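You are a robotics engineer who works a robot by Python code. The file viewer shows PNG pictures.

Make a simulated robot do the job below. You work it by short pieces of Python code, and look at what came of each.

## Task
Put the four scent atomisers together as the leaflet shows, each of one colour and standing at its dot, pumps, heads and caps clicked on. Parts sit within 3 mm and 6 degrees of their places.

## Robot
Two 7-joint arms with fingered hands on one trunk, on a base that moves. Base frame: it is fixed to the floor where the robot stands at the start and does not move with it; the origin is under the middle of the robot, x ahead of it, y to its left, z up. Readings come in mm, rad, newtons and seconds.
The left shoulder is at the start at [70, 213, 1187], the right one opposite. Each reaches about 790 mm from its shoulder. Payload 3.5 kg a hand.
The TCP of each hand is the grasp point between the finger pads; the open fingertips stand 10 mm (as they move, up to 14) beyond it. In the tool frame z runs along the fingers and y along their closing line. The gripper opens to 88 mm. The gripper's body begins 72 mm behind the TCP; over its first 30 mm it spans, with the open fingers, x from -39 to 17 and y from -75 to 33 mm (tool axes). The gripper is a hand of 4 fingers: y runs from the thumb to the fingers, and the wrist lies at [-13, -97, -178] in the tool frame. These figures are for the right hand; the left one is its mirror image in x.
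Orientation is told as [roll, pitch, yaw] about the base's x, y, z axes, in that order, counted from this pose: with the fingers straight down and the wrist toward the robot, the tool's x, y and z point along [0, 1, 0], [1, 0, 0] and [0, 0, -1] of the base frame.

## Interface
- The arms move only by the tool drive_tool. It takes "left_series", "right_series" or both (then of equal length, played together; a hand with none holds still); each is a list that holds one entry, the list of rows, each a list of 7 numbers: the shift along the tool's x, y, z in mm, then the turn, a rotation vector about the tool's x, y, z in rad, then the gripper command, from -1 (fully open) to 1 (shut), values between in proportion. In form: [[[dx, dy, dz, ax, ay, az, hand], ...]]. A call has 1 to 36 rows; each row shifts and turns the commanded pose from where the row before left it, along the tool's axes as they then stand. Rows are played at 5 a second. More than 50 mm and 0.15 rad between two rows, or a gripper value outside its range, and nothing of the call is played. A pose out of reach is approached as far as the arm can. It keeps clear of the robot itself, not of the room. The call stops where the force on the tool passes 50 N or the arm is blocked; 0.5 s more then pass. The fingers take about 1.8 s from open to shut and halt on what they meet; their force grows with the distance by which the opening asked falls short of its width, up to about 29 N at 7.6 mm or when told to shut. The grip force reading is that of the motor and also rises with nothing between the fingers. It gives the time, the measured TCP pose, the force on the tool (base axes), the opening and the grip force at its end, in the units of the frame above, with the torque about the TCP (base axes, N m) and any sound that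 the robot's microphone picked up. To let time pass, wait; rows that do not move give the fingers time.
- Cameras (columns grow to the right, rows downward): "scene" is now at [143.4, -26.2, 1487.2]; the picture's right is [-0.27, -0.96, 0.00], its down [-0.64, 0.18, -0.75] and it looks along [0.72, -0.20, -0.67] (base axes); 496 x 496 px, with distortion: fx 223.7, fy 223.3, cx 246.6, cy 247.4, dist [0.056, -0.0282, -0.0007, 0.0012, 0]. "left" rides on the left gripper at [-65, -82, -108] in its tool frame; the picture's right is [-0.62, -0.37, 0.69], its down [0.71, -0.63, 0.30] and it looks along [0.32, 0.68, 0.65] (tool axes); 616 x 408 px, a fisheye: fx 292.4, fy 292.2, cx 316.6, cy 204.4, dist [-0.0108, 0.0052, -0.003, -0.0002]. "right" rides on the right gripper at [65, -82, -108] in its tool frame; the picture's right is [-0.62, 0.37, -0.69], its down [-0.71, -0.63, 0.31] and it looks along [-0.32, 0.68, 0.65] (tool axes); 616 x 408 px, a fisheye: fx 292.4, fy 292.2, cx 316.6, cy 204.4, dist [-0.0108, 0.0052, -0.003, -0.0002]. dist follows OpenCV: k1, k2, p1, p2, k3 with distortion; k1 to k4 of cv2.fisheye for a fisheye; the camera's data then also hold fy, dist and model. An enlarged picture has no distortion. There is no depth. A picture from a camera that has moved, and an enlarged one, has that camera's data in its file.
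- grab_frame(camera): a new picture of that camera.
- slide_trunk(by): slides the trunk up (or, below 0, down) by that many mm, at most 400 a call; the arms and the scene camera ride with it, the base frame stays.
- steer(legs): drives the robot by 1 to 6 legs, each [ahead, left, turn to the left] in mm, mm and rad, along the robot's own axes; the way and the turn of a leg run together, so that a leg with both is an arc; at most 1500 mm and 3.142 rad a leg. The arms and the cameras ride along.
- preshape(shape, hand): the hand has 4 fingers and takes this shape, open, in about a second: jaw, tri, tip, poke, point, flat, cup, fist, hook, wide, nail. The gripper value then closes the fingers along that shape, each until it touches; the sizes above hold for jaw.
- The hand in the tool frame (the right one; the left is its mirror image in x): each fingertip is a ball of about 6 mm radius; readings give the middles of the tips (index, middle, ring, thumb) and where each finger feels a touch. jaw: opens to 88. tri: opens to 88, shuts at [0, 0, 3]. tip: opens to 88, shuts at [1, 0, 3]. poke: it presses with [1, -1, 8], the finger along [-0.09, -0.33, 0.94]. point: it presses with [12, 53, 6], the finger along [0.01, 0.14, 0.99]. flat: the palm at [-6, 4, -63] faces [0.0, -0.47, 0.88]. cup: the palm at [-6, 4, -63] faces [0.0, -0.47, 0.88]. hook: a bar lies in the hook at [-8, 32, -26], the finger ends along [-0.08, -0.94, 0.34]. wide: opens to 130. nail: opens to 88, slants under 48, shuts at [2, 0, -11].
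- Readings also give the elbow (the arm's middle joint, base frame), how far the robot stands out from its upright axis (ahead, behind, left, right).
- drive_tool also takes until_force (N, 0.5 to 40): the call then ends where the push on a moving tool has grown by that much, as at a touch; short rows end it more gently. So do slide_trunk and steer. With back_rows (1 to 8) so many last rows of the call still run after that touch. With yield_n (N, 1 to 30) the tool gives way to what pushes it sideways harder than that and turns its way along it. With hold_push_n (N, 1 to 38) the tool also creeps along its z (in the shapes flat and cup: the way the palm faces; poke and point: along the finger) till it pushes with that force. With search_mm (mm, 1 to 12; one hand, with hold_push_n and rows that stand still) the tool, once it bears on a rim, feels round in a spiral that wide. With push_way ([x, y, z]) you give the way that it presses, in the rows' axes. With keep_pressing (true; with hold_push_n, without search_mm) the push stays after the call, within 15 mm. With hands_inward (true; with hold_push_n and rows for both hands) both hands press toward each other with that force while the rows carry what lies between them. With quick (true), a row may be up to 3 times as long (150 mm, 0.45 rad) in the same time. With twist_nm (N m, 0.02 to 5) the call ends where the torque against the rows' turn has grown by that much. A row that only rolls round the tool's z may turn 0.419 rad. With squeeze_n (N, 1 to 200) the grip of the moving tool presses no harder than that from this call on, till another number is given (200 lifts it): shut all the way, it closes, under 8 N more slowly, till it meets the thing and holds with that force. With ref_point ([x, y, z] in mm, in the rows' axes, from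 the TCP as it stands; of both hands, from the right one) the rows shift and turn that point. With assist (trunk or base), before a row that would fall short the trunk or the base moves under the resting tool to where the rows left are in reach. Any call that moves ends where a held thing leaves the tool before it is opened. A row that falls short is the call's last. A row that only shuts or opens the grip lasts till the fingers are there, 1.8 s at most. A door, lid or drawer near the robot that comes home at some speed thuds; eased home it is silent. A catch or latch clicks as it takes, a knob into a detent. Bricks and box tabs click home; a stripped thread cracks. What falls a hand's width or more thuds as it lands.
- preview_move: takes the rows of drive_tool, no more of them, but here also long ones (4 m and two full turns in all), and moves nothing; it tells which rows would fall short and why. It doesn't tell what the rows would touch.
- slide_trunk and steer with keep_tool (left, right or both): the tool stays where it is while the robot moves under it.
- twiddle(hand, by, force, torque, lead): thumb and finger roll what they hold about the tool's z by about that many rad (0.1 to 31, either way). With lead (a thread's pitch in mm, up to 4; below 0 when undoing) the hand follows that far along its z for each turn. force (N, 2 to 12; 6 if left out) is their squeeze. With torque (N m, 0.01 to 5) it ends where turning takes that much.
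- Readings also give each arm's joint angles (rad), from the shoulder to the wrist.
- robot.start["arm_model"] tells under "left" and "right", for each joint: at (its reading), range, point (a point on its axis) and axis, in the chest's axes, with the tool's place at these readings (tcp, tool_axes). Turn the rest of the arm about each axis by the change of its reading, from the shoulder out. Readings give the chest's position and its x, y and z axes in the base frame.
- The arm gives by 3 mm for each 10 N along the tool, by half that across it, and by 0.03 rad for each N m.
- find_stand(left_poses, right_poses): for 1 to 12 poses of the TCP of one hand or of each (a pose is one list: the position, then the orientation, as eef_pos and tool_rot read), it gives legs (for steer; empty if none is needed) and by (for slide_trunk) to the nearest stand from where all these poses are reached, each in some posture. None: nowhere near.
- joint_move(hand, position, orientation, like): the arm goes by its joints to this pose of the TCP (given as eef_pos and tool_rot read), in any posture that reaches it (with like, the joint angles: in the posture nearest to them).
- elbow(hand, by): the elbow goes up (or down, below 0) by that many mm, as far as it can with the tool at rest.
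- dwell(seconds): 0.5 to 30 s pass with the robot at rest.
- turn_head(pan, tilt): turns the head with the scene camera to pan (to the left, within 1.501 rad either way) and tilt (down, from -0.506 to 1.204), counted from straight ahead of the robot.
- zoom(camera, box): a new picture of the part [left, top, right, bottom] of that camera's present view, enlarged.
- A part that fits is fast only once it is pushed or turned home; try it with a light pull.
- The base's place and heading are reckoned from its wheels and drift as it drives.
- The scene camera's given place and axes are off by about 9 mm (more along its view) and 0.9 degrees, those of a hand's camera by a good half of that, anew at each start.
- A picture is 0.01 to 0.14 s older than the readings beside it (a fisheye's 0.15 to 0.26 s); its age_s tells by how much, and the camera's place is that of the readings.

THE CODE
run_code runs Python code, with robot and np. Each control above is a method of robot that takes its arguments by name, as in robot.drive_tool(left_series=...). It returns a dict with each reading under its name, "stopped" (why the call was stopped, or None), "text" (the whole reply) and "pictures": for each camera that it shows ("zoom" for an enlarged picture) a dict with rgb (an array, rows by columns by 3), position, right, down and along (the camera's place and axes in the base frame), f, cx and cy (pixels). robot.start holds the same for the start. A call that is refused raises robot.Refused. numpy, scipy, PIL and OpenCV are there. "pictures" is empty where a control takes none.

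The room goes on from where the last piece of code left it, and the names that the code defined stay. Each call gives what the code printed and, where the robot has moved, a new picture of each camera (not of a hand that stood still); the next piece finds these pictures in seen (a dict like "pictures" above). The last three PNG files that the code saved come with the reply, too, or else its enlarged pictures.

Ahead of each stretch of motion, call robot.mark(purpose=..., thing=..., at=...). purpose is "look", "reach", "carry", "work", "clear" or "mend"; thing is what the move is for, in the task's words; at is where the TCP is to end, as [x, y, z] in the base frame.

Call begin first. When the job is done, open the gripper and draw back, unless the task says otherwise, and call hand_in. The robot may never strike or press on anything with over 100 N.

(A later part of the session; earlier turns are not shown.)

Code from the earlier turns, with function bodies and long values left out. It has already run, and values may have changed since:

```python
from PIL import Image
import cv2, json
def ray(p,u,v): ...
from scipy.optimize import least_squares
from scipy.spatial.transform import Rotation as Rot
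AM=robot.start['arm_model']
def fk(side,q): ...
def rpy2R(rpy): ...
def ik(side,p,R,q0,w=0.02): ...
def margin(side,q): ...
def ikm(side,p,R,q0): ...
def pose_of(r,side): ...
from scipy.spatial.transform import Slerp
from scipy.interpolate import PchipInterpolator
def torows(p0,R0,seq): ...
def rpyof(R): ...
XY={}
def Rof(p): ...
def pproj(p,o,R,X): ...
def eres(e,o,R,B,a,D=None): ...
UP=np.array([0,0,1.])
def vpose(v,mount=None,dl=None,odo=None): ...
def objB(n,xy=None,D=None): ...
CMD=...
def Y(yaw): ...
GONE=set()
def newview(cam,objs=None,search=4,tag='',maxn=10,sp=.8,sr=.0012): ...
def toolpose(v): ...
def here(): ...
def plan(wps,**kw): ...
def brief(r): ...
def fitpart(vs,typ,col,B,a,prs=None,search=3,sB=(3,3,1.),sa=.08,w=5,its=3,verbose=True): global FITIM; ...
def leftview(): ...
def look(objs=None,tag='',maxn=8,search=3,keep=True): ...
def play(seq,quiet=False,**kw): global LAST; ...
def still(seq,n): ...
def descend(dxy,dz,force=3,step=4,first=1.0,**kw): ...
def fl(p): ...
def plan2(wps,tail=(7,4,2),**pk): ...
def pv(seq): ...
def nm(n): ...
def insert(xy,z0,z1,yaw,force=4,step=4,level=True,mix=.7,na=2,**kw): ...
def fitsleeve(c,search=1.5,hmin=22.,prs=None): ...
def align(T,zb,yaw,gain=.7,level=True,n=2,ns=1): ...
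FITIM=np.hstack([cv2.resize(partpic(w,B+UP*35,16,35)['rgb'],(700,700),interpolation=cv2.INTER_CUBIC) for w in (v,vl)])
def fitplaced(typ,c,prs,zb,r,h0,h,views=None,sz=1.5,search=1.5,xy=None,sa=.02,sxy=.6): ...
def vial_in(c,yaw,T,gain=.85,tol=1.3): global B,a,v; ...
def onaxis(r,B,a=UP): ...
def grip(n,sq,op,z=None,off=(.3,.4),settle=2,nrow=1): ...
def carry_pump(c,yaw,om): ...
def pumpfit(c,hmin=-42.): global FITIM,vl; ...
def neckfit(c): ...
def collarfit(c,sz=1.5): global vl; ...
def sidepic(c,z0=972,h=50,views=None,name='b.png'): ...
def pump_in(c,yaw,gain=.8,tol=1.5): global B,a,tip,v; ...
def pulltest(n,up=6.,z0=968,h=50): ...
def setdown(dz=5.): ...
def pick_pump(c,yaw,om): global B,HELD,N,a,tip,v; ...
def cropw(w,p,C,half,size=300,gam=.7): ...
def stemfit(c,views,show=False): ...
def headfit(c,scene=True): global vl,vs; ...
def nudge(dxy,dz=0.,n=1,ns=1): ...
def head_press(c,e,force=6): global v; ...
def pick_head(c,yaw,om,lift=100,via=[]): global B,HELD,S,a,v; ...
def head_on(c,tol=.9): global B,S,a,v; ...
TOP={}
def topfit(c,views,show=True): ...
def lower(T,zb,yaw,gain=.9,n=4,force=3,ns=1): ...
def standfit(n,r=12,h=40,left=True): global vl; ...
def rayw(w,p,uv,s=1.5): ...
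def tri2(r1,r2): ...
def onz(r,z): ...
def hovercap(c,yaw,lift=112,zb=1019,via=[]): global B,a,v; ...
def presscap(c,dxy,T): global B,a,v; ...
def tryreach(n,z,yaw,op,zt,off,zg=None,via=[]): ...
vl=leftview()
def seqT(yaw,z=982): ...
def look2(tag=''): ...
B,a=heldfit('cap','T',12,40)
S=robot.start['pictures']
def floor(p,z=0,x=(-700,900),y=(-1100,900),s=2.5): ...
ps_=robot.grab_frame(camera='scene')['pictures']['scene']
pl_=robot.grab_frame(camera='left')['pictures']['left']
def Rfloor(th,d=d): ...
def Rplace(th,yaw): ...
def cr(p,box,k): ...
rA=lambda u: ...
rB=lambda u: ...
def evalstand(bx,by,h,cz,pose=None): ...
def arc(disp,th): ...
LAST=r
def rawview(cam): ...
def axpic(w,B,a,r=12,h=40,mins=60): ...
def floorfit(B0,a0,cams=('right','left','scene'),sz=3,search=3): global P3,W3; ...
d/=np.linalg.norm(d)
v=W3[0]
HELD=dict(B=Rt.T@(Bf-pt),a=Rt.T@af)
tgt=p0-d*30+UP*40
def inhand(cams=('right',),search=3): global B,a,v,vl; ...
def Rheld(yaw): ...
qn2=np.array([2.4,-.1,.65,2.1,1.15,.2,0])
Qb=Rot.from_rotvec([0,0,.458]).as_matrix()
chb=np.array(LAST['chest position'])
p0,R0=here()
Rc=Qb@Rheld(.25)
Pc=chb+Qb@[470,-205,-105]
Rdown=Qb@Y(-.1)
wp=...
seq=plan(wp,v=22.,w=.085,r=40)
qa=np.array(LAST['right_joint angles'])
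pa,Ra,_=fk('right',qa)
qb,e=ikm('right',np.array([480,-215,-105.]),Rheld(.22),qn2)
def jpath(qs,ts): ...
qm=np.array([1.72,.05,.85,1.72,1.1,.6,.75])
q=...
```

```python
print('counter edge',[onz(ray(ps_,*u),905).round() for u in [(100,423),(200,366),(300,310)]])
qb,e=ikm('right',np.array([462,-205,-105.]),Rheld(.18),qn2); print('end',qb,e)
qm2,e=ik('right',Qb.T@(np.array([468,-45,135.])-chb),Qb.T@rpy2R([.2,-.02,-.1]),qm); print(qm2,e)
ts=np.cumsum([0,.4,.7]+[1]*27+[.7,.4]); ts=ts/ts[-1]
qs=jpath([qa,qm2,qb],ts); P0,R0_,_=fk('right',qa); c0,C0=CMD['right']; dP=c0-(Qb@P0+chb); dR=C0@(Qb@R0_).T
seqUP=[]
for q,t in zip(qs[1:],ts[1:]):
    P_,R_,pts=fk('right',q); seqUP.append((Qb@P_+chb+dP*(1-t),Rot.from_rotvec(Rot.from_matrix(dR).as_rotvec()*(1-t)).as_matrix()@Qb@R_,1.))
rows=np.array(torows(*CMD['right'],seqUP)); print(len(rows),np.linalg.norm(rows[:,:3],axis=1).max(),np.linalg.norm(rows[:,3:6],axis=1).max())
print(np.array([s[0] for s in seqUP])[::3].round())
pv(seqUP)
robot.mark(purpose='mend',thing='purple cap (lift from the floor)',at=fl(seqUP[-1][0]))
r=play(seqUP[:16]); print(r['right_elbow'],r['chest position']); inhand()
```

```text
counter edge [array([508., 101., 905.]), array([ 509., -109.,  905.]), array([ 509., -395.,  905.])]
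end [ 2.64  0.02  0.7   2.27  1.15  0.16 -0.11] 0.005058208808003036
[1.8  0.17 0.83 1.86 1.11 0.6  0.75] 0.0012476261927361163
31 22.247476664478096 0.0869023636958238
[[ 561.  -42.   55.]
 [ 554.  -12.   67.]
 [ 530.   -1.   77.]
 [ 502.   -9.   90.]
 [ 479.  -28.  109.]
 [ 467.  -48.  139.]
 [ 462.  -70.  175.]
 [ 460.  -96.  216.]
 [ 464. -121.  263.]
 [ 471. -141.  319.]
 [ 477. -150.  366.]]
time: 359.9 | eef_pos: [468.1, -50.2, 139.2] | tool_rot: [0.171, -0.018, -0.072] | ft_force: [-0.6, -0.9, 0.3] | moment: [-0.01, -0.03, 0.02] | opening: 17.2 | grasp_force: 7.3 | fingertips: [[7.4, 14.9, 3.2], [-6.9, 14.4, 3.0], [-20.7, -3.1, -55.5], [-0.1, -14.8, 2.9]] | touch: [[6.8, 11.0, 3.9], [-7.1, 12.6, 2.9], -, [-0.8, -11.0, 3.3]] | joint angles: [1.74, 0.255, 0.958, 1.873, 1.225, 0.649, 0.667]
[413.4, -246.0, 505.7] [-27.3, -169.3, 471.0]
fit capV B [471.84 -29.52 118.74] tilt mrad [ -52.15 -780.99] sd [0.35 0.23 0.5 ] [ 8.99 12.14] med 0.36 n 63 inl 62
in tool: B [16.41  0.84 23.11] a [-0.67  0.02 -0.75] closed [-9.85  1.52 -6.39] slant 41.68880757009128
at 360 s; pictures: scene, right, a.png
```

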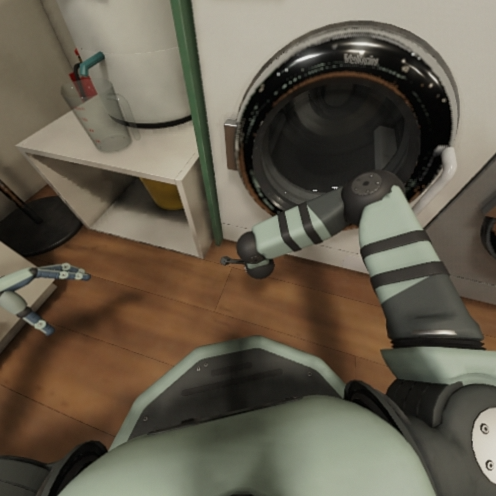

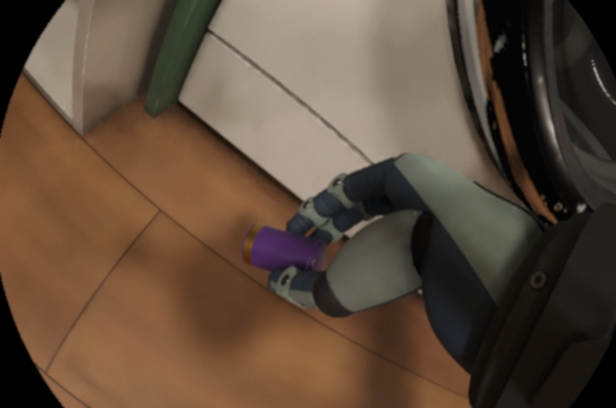

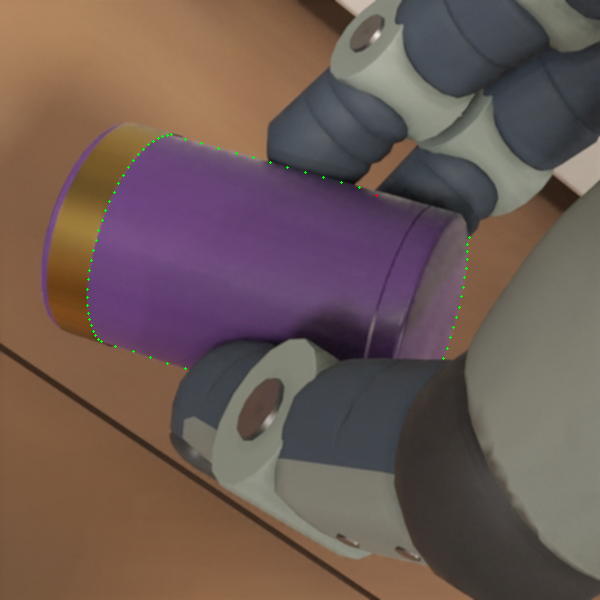

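```python
Image.fromarray(np.vstack([floor(ps_,z=905,x=(400,700),y=(-600,300),s=.75),floor(pl_,z=905,x=(400,700),y=(-600,300),s=.75),floor(S['scene'],z=905,x=(400,700),y=(-600,300),s=.75)])).save('a.png')
```

```text
at 360 s; pictures: a.png
```

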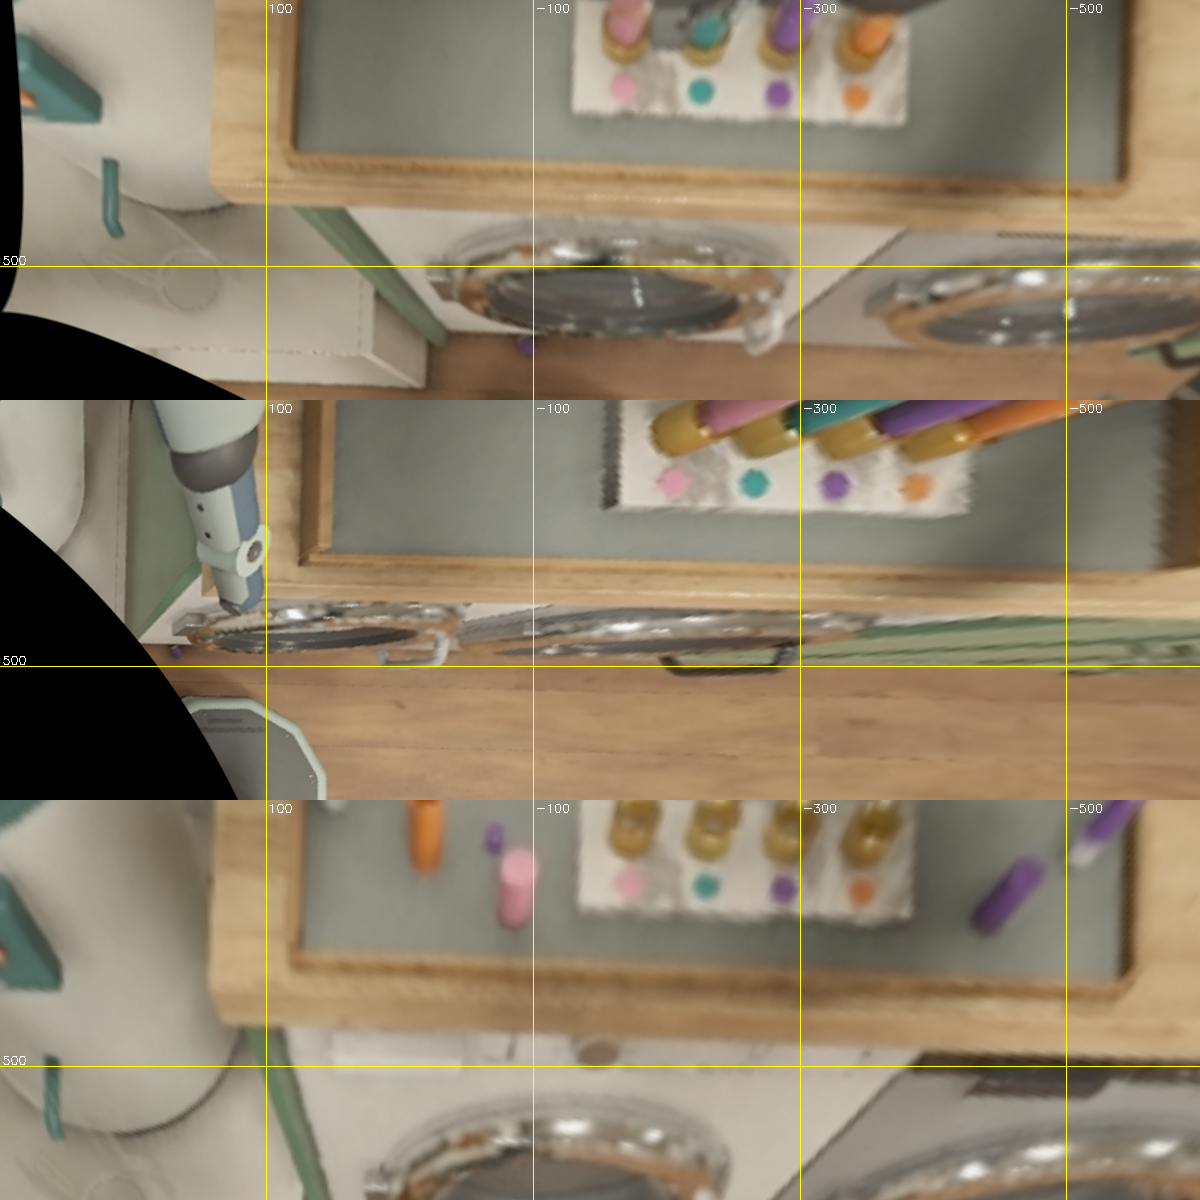

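```python
r=play(pv(still(seqUP[16:],1))); print(r['right_elbow'],r['chest position'],r['stands out']); inhand()
print('cap axis in world',a, 'fingertips', [ (CMD['right'][0]+CMD['right'][1]@np.array(t)).round() for t in r['right_fingertips']])
```

```text
time: 363.5 | eef_pos: [477.7, -149.8, 366.6] | tool_rot: [-0.758, -0.036, 0.639] | ft_force: [0.1, -0.6, -0.1] | moment: [-0.02, 0.03, -0.02] | opening: 17.2 | grasp_force: 7.0 | fingertips: [[7.4, 14.9, 3.2], [-6.9, 14.4, 3.0], [-20.7, -3.1, -55.5], [-0.1, -14.8, 2.9]] | touch: [[7.2, 11.0, 4.2], [-5.7, 12.2, 2.3], -, [-0.1, -10.5, 2.5]] | joint angles: [2.606, 0.063, 0.757, 2.271, 1.236, 0.159, -0.105]
[281.2, -253.5, 716.8] [-26.8, -169.6, 470.9] [508.0, 265.0, 571.0, 287.0]
fit capV B [ 482.36 -151.23  338.99] tilt mrad [-58.88  36.46] sd [0.54 0.24 0.12] [12.27  8.79] med 0.38 n 68 inl 68
in tool: B [15.81  1.06 23.79] a [-0.64  0.01 -0.77] closed [-9.42  1.55 -6.6 ] slant 39.69934629885278
cap axis in world [-0.06  0.04  1.  ] fingertips [array([ 488., -138.,  359.]), array([ 493., -147.,  369.]), array([ 460., -135.,  421.]), array([ 467., -160.,  364.])]
at 364 s; pictures: scene, right, a.png
```

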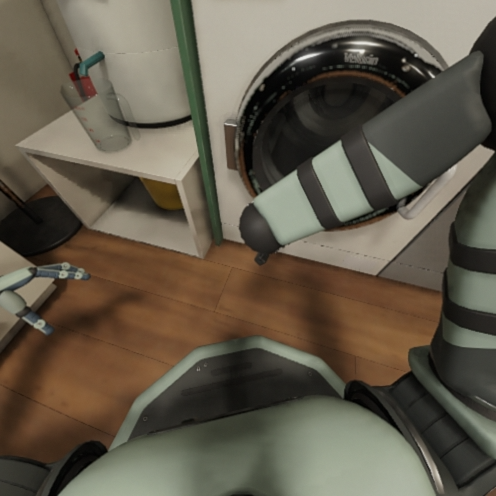

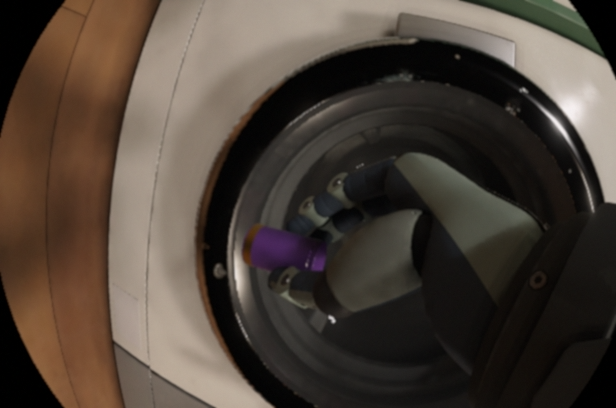

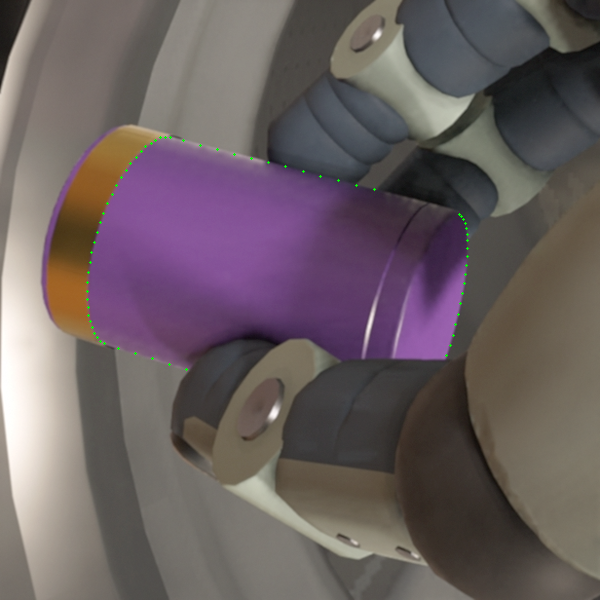

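```python
robot.mark(purpose='mend',thing='purple cap (bring back to the tray)',at=fl([477,-150,1083]))
r=robot.slide_trunk(by=400); print(r['stopped'],r['right_eef_pos'],r['right_opening'])
assert not r['stopped'] and r['right_opening']>12
r=robot.slide_trunk(by=316); LAST=r; brief(r); print(r['chest position'],r['robot x, y, heading']); inhand()
```

```text
None [478.1, -148.1, 766.9] 17.2
time: 373.5 | eef_pos: [477.5, -147.6, 1083.4] | tool_rot: [-0.758, -0.036, 0.639] | ft_force: [0.4, -0.4, -0.2] | moment: [0.0, -0.03, -0.01] | opening: 17.2 | grasp_force: 7.5 | fingertips: [[7.4, 14.9, 3.2], [-6.9, 14.4, 3.0], [-20.7, -3.1, -55.5], [-0.1, -14.8, 2.9]] | touch: [[6.6, 10.6, 3.5], [-5.9, 12.4, 1.3], -, [0.4, -11.4, 2.6]] | joint angles: [2.601, 0.068, 0.763, 2.274, 1.243, 0.162, -0.101]
[-25.6, -167.0, 1186.8] [-28.8, -173.2, 0.458]
fit capV B [ 482.08 -149.82 1053.81] tilt mrad [-59.49  44.97] sd [0.53 0.21 0.12] [12.27  6.67] med 0.38 n 72 inl 72
in tool: B [15.59  1.08 24.05] a [-0.63  0.02 -0.78] closed [-9.39  1.7  -6.54] slant 39.23455913921166
at 373 s; pictures: scene, right, left, a.png
```

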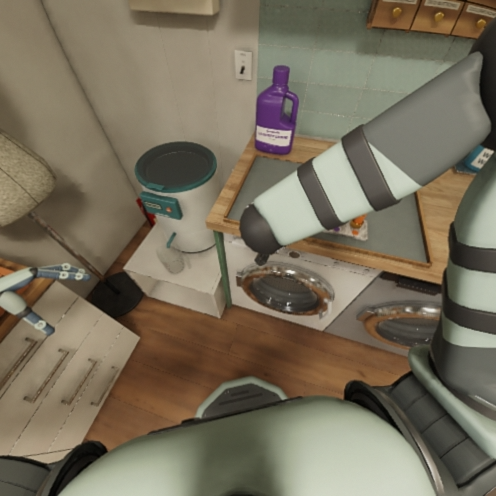

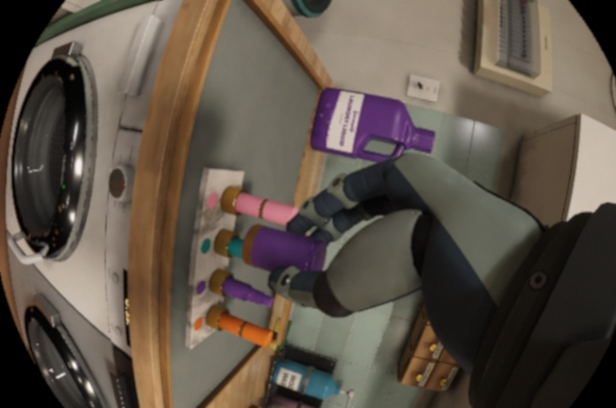

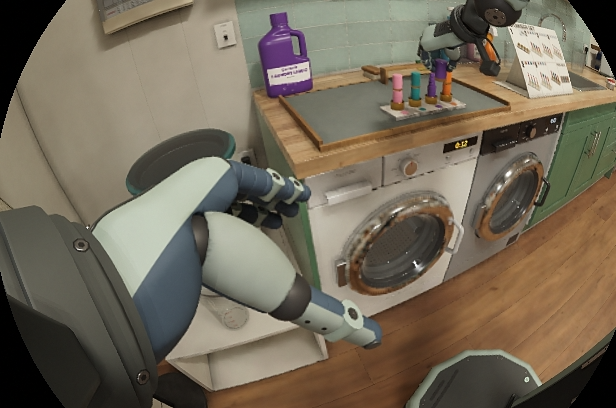

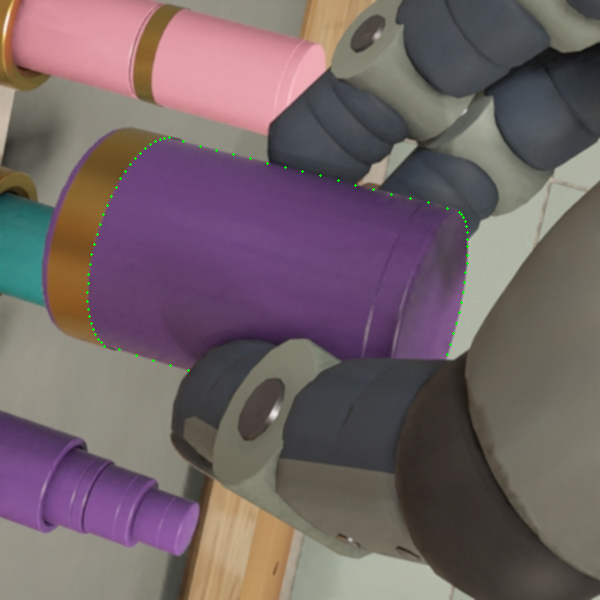

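```python
bx,by,h=r['robot x, y, heading']; Q2=Rot.from_rotvec([0,0,h]).as_matrix()[:2,:2]
al=arc(Q2.T@(np.array([165,-78])-[bx,by]),-h); print(al)
robot.mark(purpose='carry',thing=nm('capV'),at=fl([630,-285,1083]))
r=robot.steer(legs=[[float(al[0]),float(al[1]),float(-h)]]); LAST=r; brief(r); print(r['chest position'],r['robot x, y, heading']); inhand()
CMD['right']=pose_of(r,'right')
W3=[rawview(c) for c in ('right','left','scene')]
ims=[]
for w in W3:
    p=axpic(w,np.array([652,-250,930.]),UP,r=90,h=90); o,Rc_=vpose(dict(w,o=np.array(p['position'],float),R=Rof(p))); k=600/p['rgb'].shape[1]; im=cv2.resize(p['rgb'],(600,600))
    for n in XY:
        if n[:3] in('dot','rin'):
            u,z=pproj(p,o,Rc_,(objB(n)+(UP*20 if n[0]=='r' else 0))[None]); cv2.circle(im,tuple((u[0]*k).astype(int)),3,(0,255,0),1)
    ims.append(im)
Image.fromarray(np.hstack(ims)).save('b.png')
```

```text
[212.2   49.15]
time: 375.8 | eef_pos: [638.9, -280.3, 1083.2] | tool_rot: [-0.756, -0.034, 0.173] | ft_force: [0.5, 0.8, -1.5] | moment: [0.01, -0.02, 0.02] | opening: 17.2 | grasp_force: 7.1 | fingertips: [[7.4, 14.9, 3.2], [-6.9, 14.4, 3.0], [-20.7, -3.1, -55.5], [-0.1, -14.8, 2.9]] | touch: [[6.8, 11.5, 4.3], [-6.8, 12.2, 1.9], -, [0.8, -10.5, 3.0]] | joint angles: [2.601, 0.068, 0.763, 2.272, 1.243, 0.161, -0.103]
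[179.7, -71.9, 1187.4] [173.6, -75.9, -0.006]
fit capV B [ 644.22 -283.52 1053.92] tilt mrad [-33.37  65.37] sd [0.44 0.47 0.14] [10.45 11.94] med 0.38 n 63 inl 62
in tool: B [15.62  1.07 23.9 ] a [-0.63  0.01 -0.77] closed [-9.43  1.62 -6.63] slant 39.36444675565729
at 376 s; pictures: scene, right, left, a.png, b.png
```

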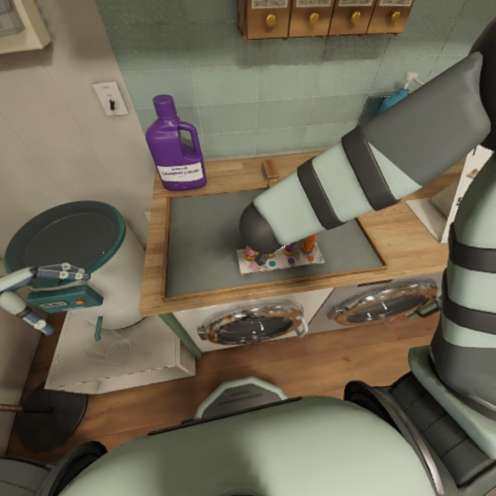

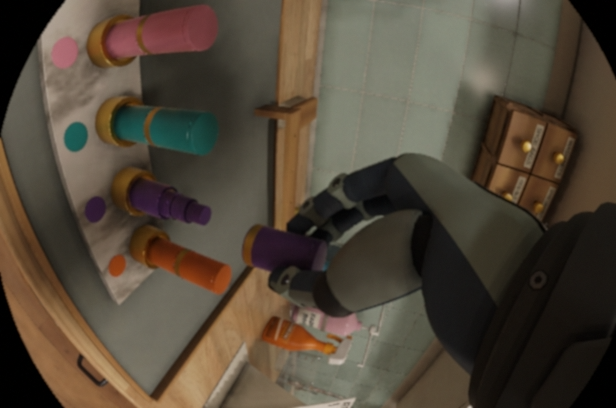

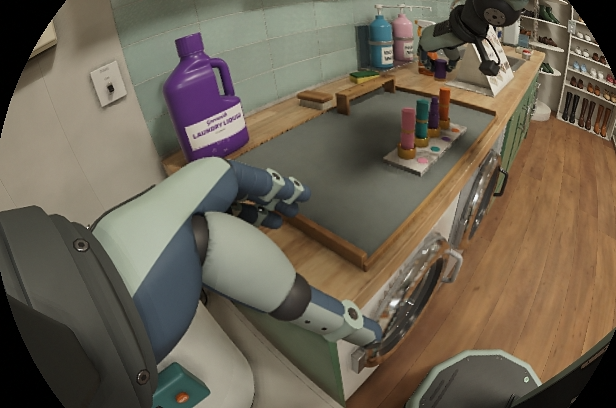

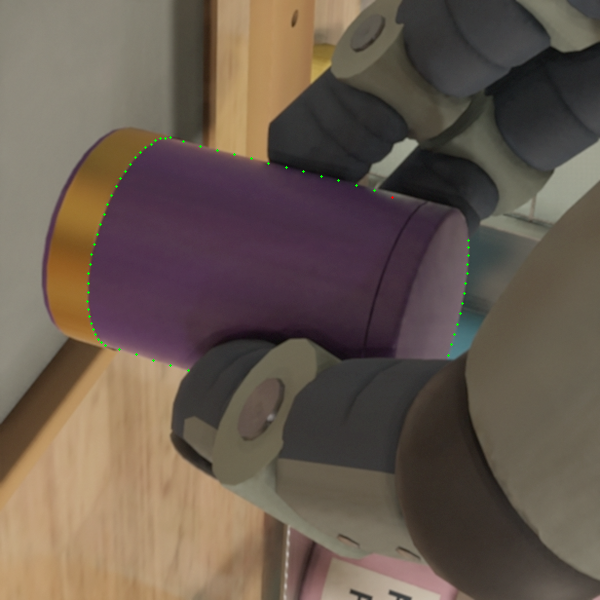

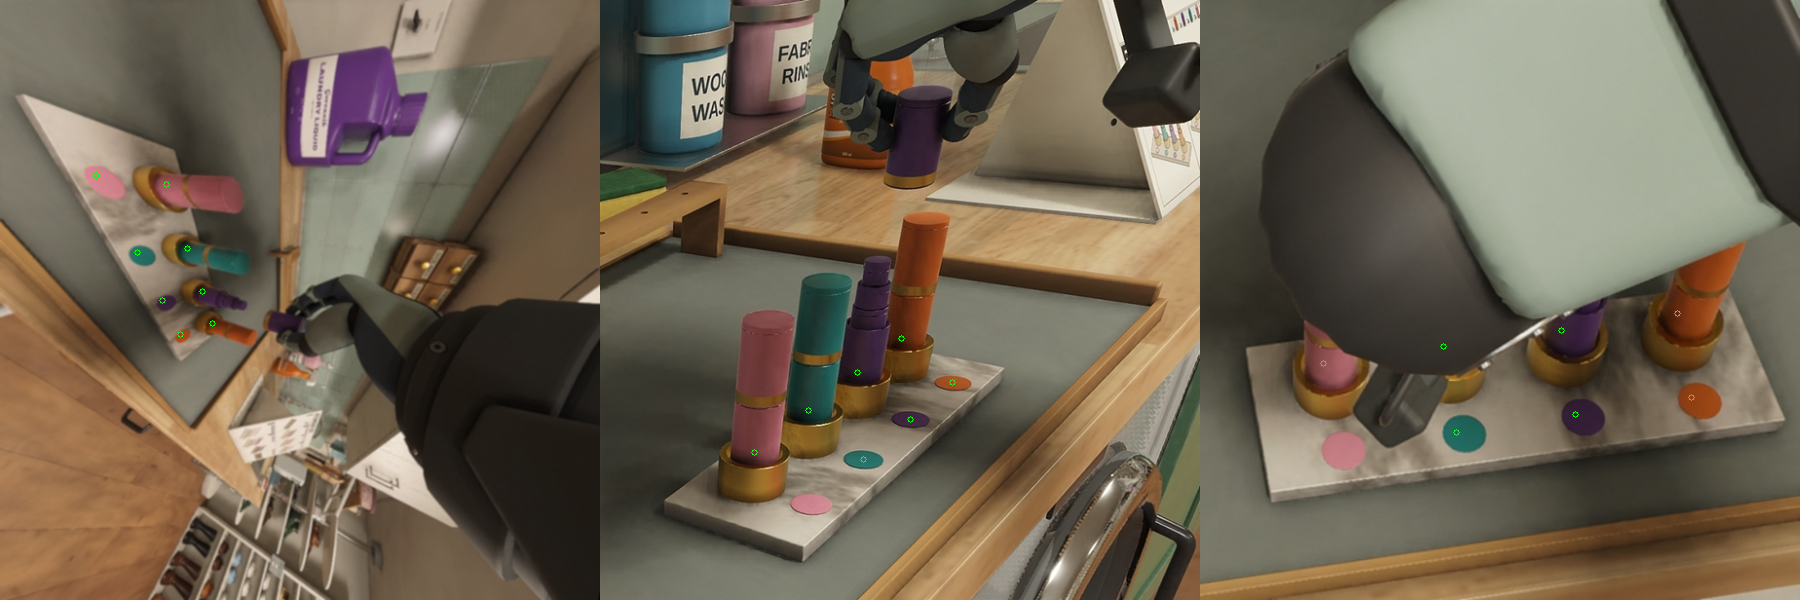

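```python
LM=[n for n in XY if n not in GONE]; print(LM)
ws=[newview(c,LM,search=6,maxn=6,sp=5,sr=.004) for c in ('scene','left','right')]
for w in ws: print(w['cam'],list(w['obs']),w['med'],w['dl'][:3],w['dl'][3:]*1000,w['sd'][:3])
# one common odometry correction
c0=np.array([650,-250,0.])
def corr(x,o,R_): Q=Rot.from_rotvec([0,0,x[2]]).as_matrix(); return Q@(o-c0)+c0+[x[0],x[1],0],Q@R_
def f(x):
    out=[]
    for i,w in enumerate(ws):
        o,R_=vpose(w,dl=x[3+6*i:9+6*i]); o,R_=corr(x,o,R_)
        out+= [.35*eres(e,o,R_,objB(n),UP)/e['sig'] for n,E in w['obs'].items() for e in E]; out.append(x[3+6*i:9+6*i]/np.array([.8]*3+[.0015]*3))
    return np.concatenate(out)
s=least_squares(f,np.zeros(21),loss='cauchy',x_scale=np.r_[1,1,.002,[1,1,1,.002,.002,.002]*3]); ODO2=s.x[:3]; print(ODO2,s.x[3:].reshape(3,6))
def mkview(cam,pics,pre=False,tag=''):
    o,R_=corr(ODO2,np.array(pics[0]['position'],float),Rof(pics[0])); return dict(cam=cam,pics=pics,o=o,R=R_,dl=np.zeros(6),pre=pre,obs={},tag=tag)
v=look(tag='capV back'); vl=leftview(); print(list(vl['obs']),vl['dl'],vl['med'])
def slantfit(left=True,search=2):
    global vl,B,a
    pt,Rt=toolpose(v); B=pt+Rt@HELD['B']; a=Rt@HELD['a']; vs_=[(v,axpic(v,B,a))]
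    if left: vl=leftview(); vs_.append((vl,axpic(vl,B,a,mins=50)))
    B,a=fitpart(vs_,'cap','V',B,a,search=search,sB=(2,2,2),sa=.05); Image.fromarray(FITIM).save('a.png')
    HELD['B']=Rt.T@(B-pt); HELD['a']=Rt.T@a; print('in tool: B',HELD['B'],'a',HELD['a'].round(3),'slant',np.degrees(np.arccos(-HELD['a'][2])))
slantfit(); im1=FITIM.copy(); T0=TOP['V'].copy()
topfit('V',(v,vl)); Image.fromarray(np.vstack([im1,FITIM])).save('a.png'); print(T0,TOP['V'])
```

```text
['dotO', 'dotP', 'dotV', 'ringO', 'ringP', 'ringT', 'ringV', 'dotT']
scene ['dotP', 'dotT', 'ringP', 'dotV', 'ringV', 'dotO', 'ringO'] 0.4594838753092758 [0.42 2.2  0.68] [-1.81  1.33  6.58] [1.89 1.92 1.47]
left ['dotP', 'ringP', 'dotT', 'dotV', 'dotO', 'ringO'] 0.322897847424696 [-3.68  1.33  0.55] [-0.8   0.42  5.92] [1.41 0.78 1.51]
right ['dotP', 'dotT', 'ringP', 'ringT', 'dotV', 'ringV', 'dotO', 'ringO'] 0.3275495648161273 [-3.1   3.51 -0.56] [ 0.2  -1.26  7.62] [0.52 0.32 0.35]
[-1.1   3.87  0.01] [[ 1.15 -0.19  0.44 -0.   -0.    0.  ]
 [-0.01 -0.14  1.74  0.   -0.   -0.  ]
 [-1.24  0.4  -0.38  0.   -0.    0.  ]]
view ['dotP', 'dotT', 'ringP', 'ringT', 'dotV', 'ringV', 'dotO', 'ringO'] med 0.32 dl [-1.27  0.4  -0.41] [ 0.69 -0.35  0.04] sd [0.43 0.29 0.3 ] 
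  tool [ 639.19 -274.65 1081.52] [-756.48  -36.3   179.93] off [ 0.29  5.65 -1.68]
['dotP', 'ringP', 'dotT', 'dotV', 'dotO'] [ 0.16 -0.57  0.94 -0.   -0.   -0.  ] 0.2980131133931908
fit capV B [ 643.15 -280.37 1052.76] tilt mrad [-28.66  67.9 ] sd [0.25 0.28 0.1 ] [ 9.47 10.57] med 0.58 n 142 inl 128
in tool: B [15.19  1.83 25.33] a [-0.63  0.02 -0.78] slant 39.23139946520191
fit pumpV B [ 650.77 -278.2   990.01] tilt mrad [6.06 5.13] sd [0.15 0.19 0.12] [7.81 8.73] med 0.54 n 189 inl 173
[ 650.76 -277.53  996.31] [ 650.8  -278.17  996.01]
at 376 s; pictures: a.png
```

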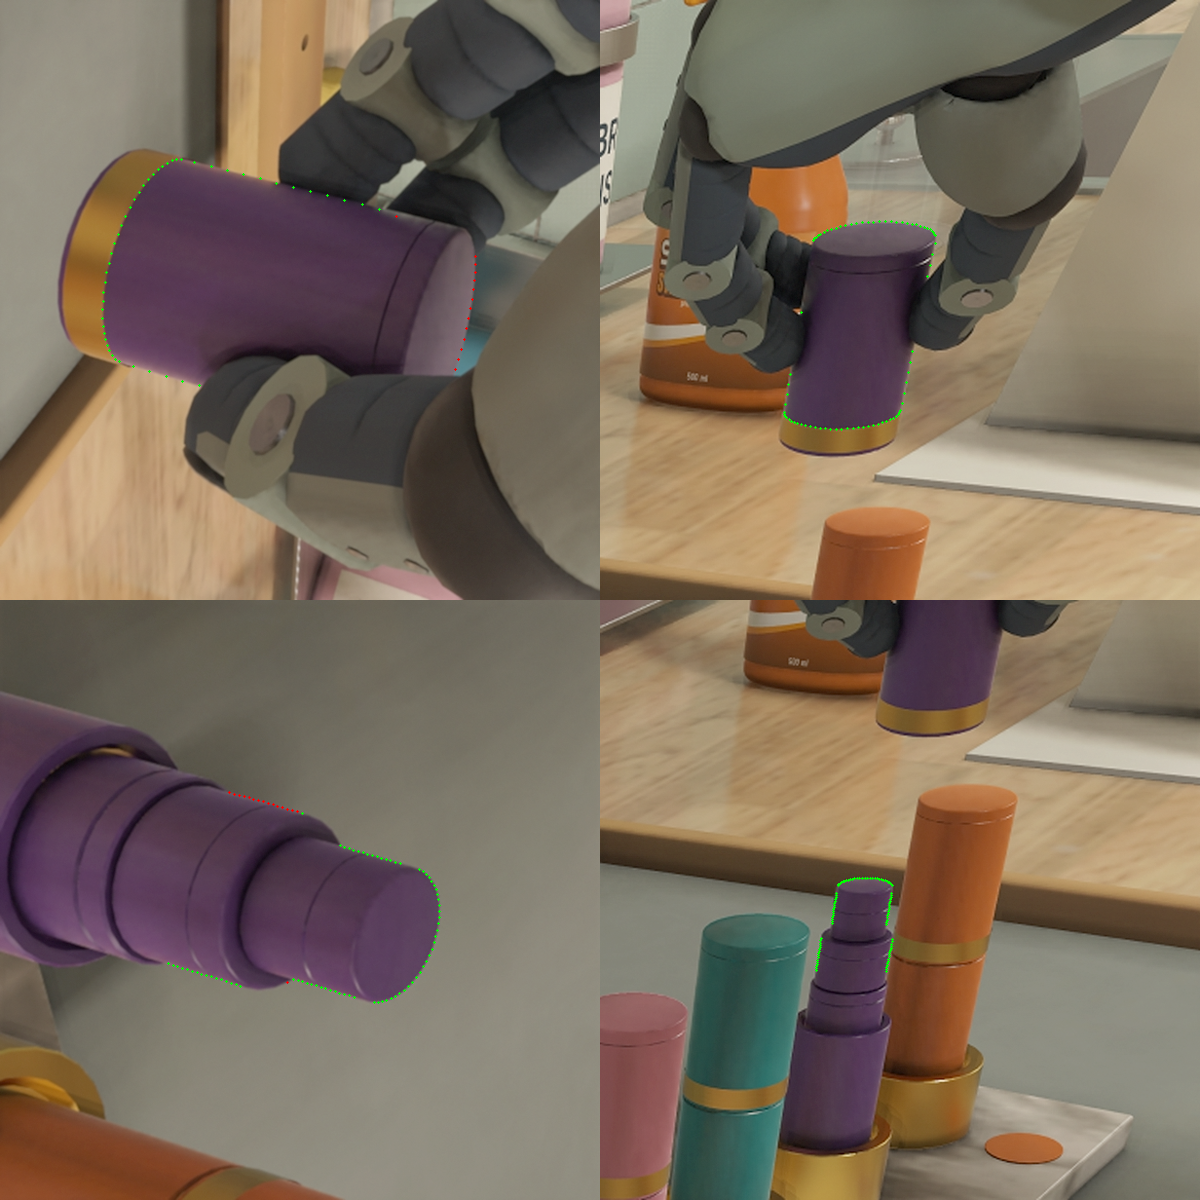

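```python
def toolfor(Bw,yaw,level=True):
    R=Rheld(yaw); return np.array(Bw,float)-R@HELD['B'],R
TV=np.array([650.8,-278.2]); print(rpyof(Rheld(.18)),rpyof(here()[1]))
p0,R0=here(); p1,R1=toolfor([*TV,1019],.18)
robot.mark(purpose='carry',thing=nm('capV'),at=fl(p1-[0,0,39]))
seq=still(plan2([(p1+[0,0,16],R1,None),(p1,None,None)],tail=(5,3,1.5),r=8,v=12.,w=.04),1); print(len(seq))
r=play(pv(seq)); assert not r['stopped']
v=look(tag='capV hover'); slantfit(); im1=FITIM.copy(); T0=TOP['V'].copy()
topfit('V',(v,vl)); Image.fromarray(np.vstack([im1,FITIM])).save('a.png'); print(T0,TOP['V'],B-np.r_[TOP['V'][:2],0])
```

```text
[-0.68 -0.02  0.18] [-0.76 -0.04  0.18]
9
time: 378.4 | eef_pos: [647.5, -280.3, 1048.8] | tool_rot: [-0.688, -0.019, 0.169] | ft_force: [0.2, -0.1, -0.4] | moment: [-0.04, 0.0, -0.01] | opening: 17.0 | grasp_force: 7.3 | fingertips: [[5.9, 15.2, 3.2], [-8.1, 14.3, 2.4], [-20.7, -3.1, -55.5], [-0.1, -14.8, 2.9]] | touch: [[4.7, 11.9, 4.0], [-6.5, 11.7, 3.1], -, [-0.2, -11.1, 3.0]] | joint angles: [2.517, 0.094, 0.717, 2.248, 1.185, 0.236, -0.094]
view ['dotP', 'dotT', 'ringP', 'ringT', 'dotV', 'ringV', 'dotO', 'ringO'] med 0.35 dl [ 3.19  1.79 -1.57] [-0.42 -0.75  3.15] sd [0.37 0.23 0.26] 
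  tool [ 649.02 -274.55 1047.26] [-685.86  -22.63  177.6 ] off [ 1.65  5.55 -2.61]
fit capV B [ 652.31 -279.15 1018.69] tilt mrad [-13.31  28.74] sd [0.26 0.28 0.1 ] [ 9.16 10.05] med 0.31 n 139 inl 139
in tool: B [14.17  1.78 25.38] a [-0.61  0.01 -0.79] slant 37.54893176680847
fit pumpV B [ 650.79 -278.6   989.98] tilt mrad [4.7  4.85] sd [0.17 0.22 0.19] [8.11 9.51] med 0.71 n 151 inl 130
[ 650.8  -278.17  996.01] [ 650.82 -278.57  995.98] [   1.49   -0.58 1018.69]
at 378 s; pictures: scene, right, a.png
```

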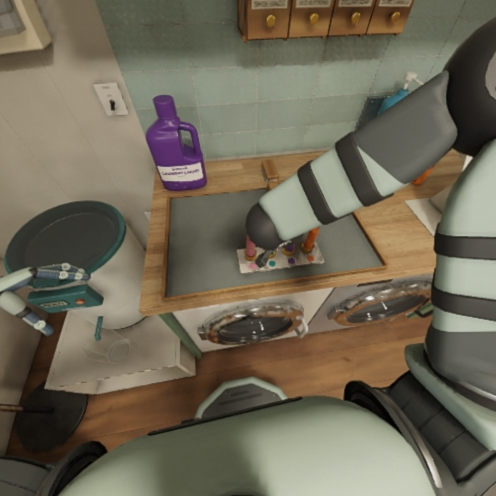

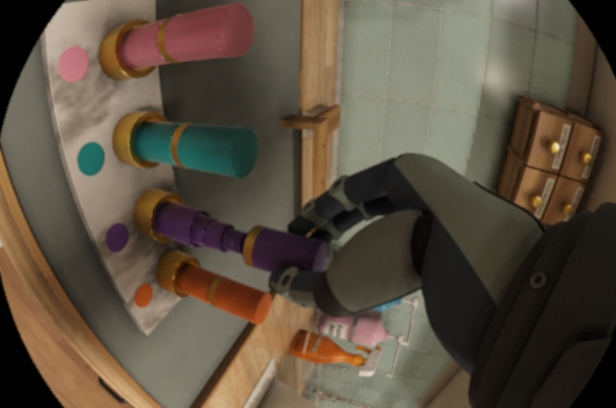

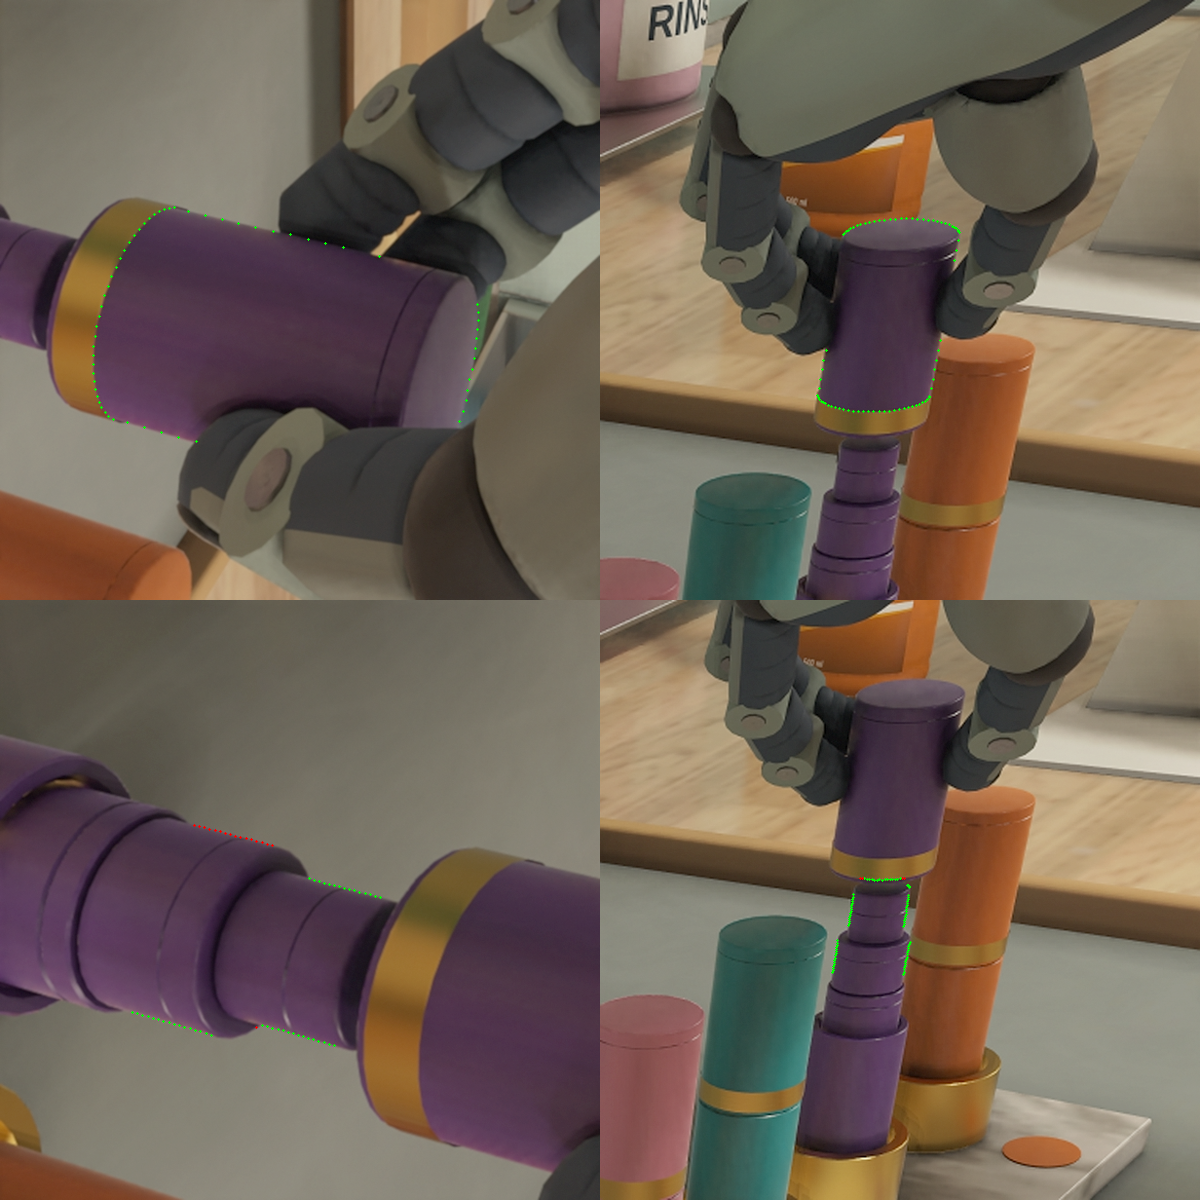

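```python
TV=np.array([650.8,-278.45])
r=lower(TV,1007.5,0.18,gain=.9)
v=look(tag='capV low'); slantfit(); print(B[:2]-TV)
```

```text
time: 379.6 | eef_pos: [648.1, -280.3, 1037.5] | tool_rot: [-0.654, -0.015, 0.18] | ft_force: [0.5, 0.1, 0.1] | moment: [-0.01, -0.04, -0.02] | opening: 17.0 | grasp_force: 7.1 | fingertips: [[5.9, 15.2, 3.2], [-8.1, 14.3, 2.4], [-20.7, -3.1, -55.5], [-0.1, -14.8, 2.9]] | touch: [[5.6, 10.6, 3.7], [-6.9, 12.6, 2.8], -, [-0.5, -11.3, 2.9]] | joint angles: [2.494, 0.119, 0.702, 2.253, 1.159, 0.269, -0.096]
view ['dotP', 'dotT', 'ringP', 'ringT', 'dotV', 'ringV', 'dotO', 'ringO'] med 0.35 dl [ 1.96  2.19 -0.05] [-0.32 -1.13  1.13] sd [0.36 0.22 0.26] 
  tool [ 647.31 -275.14 1037.72] [-655.12  -17.39  185.33] off [ 0.93  5.17 -1.12]
fit capV B [ 650.28 -278.95 1008.97] tilt mrad [-1.21  1.73] sd [0.25 0.27 0.11] [ 9.01 10.17] med 0.33 n 141 inl 141
in tool: B [14.13  1.72 25.44] a [-0.61  0.02 -0.79] slant 37.43577958928682
[-0.52 -0.5 ]
at 380 s; pictures: scene, right, a.png
```

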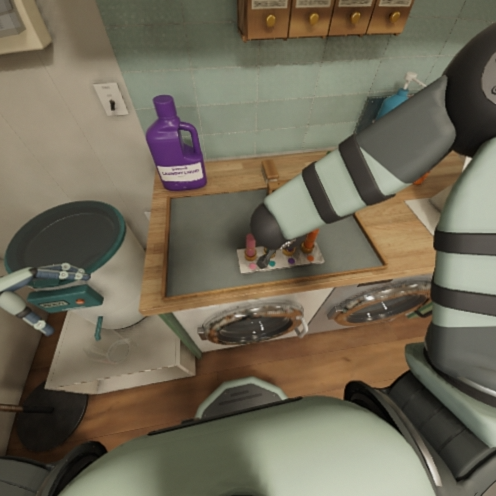

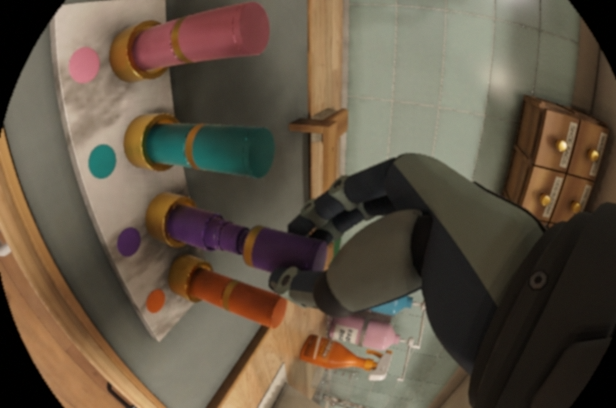

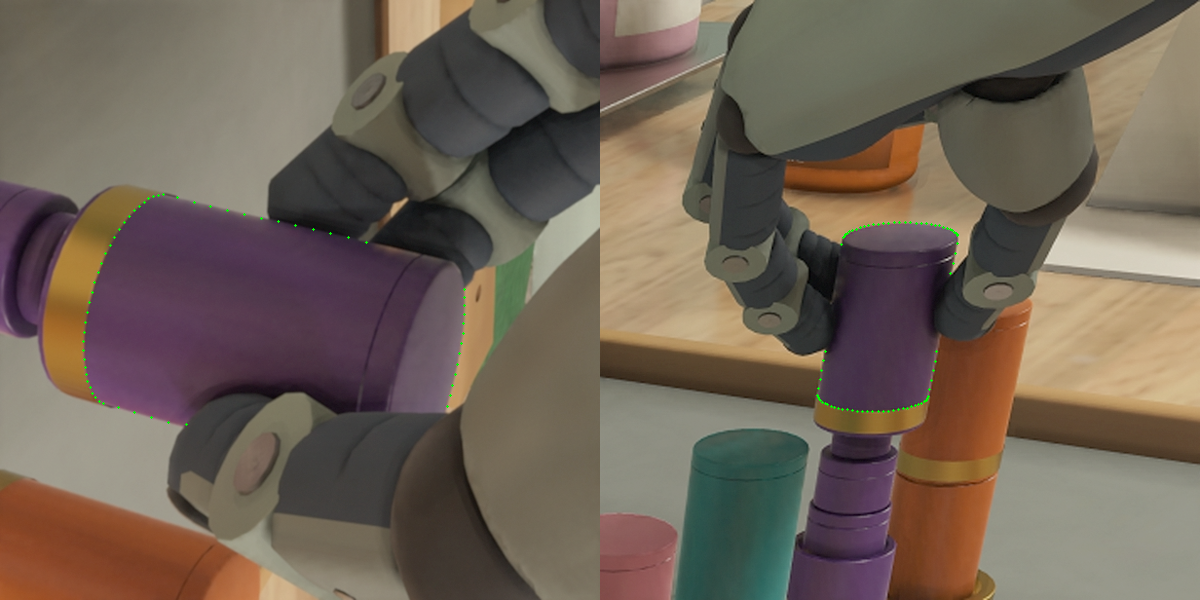

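```python
robot.mark(purpose='work',thing=nm('capV'),at=fl(here()[0]-[0,0,B[2]-980]))
r=descend([.3,.3],B[2]-976.,force=6,step=3,first=.5)
print(LAST['stopped'], 'snap' in LAST['text'])
v=look(tag='capV pressed'); slantfit(); print(B[:2]-TV)
```

```text
time: 382.9 | eef_pos: [644.7, -280.0, 1010.0] | tool_rot: [-0.658, -0.02, 0.178] | ft_force: [0.7, -0.6, 2.5] | moment: [0.0, -0.03, 0.01] | opening: 17.3 | grasp_force: 6.6 | fingertips: [[7.8, 15.6, 2.2], [-7.0, 16.2, 3.5], [-20.7, -3.1, -55.5], [-1.9, -15.5, 3.2]] | touch: [[6.4, 11.3, 2.7], [-6.7, 12.3, 2.8], -, [-0.6, -11.9, 2.7]] | joint angles: [2.41, 0.063, 0.668, 2.251, 1.162, 0.342, -0.016] | heard: snap | stopped in row 12 (right hand): the force on the tool changed by as much as was asked; the commanded pose now lies on the row's line, as far along as the tool got
stopped in row 12 (right hand): the force on the tool changed by as much as was asked; the commanded pose now lies on the row's line, as far along as the tool got True
view ['dotP', 'dotT', 'ringP', 'ringT', 'dotV', 'ringV', 'dotO', 'ringO'] med 0.48 dl [ 1.54  0.67 -0.77] [-0.42  0.    0.7 ] sd [0.27 0.16 0.22] 
  tool [ 647.19 -274.15 1007.73] [-657.92  -22.16  185.43] off [ 0.51  5.86 -2.27]
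fit capV B [ 650.23 -277.93  980.26] tilt mrad [-16.24  11.09] sd [0.26 0.28 0.1 ] [8.66 9.73] med 0.35 n 143 inl 142
in tool: B [13.43  1.68 24.38] a [-0.6   0.01 -0.8 ] slant 36.90235268503532
[-0.57  0.52]
at 383 s; pictures: scene, right, a.png
```

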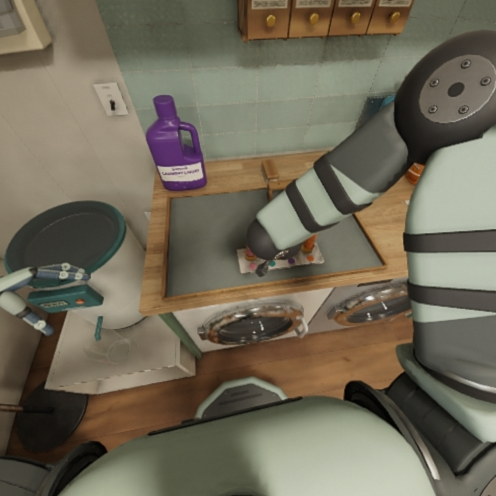

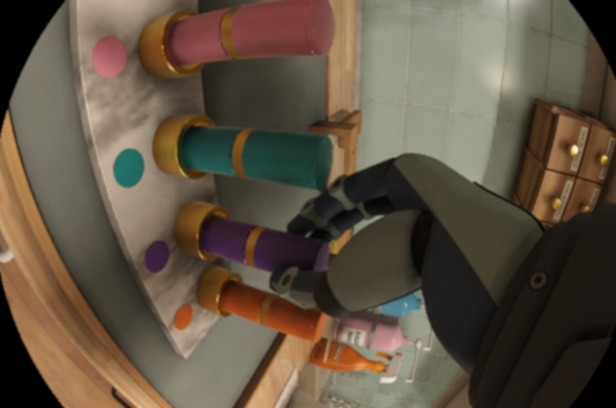

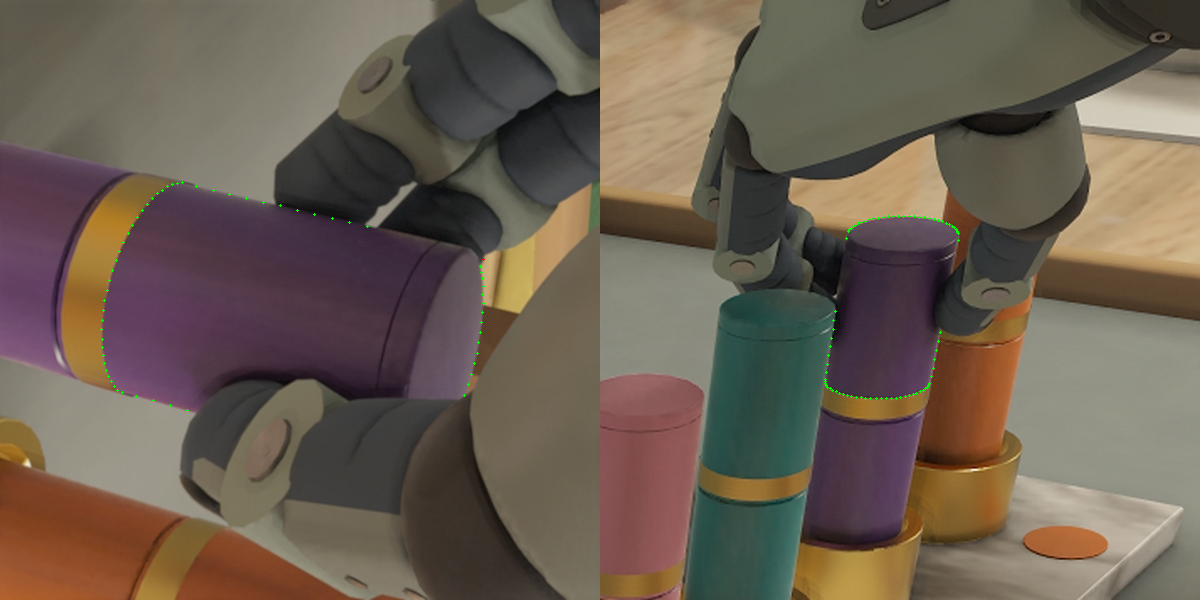

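```python
pulltest('capV',6.,z0=940,h=80)
```

```text
time: 383.8 | eef_pos: [644.6, -279.5, 1015.2] | tool_rot: [-0.657, -0.01, 0.179] | ft_force: [-0.6, -0.7, -0.6] | moment: [-0.01, -0.01, 0.0] | opening: 17.2 | grasp_force: 7.5 | fingertips: [[7.8, 15.6, 2.2], [-6.2, 15.0, 3.3], [-20.7, -3.1, -55.5], [1.3, -15.1, 3.3]] | touch: [[5.9, 11.1, 3.8], [-6.0, 10.1, 3.5], -, [0.1, -11.1, 2.7]] | joint angles: [2.429, 0.077, 0.675, 2.251, 1.155, 0.321, -0.042]
at 384 s; pictures: scene, right, a.png
```

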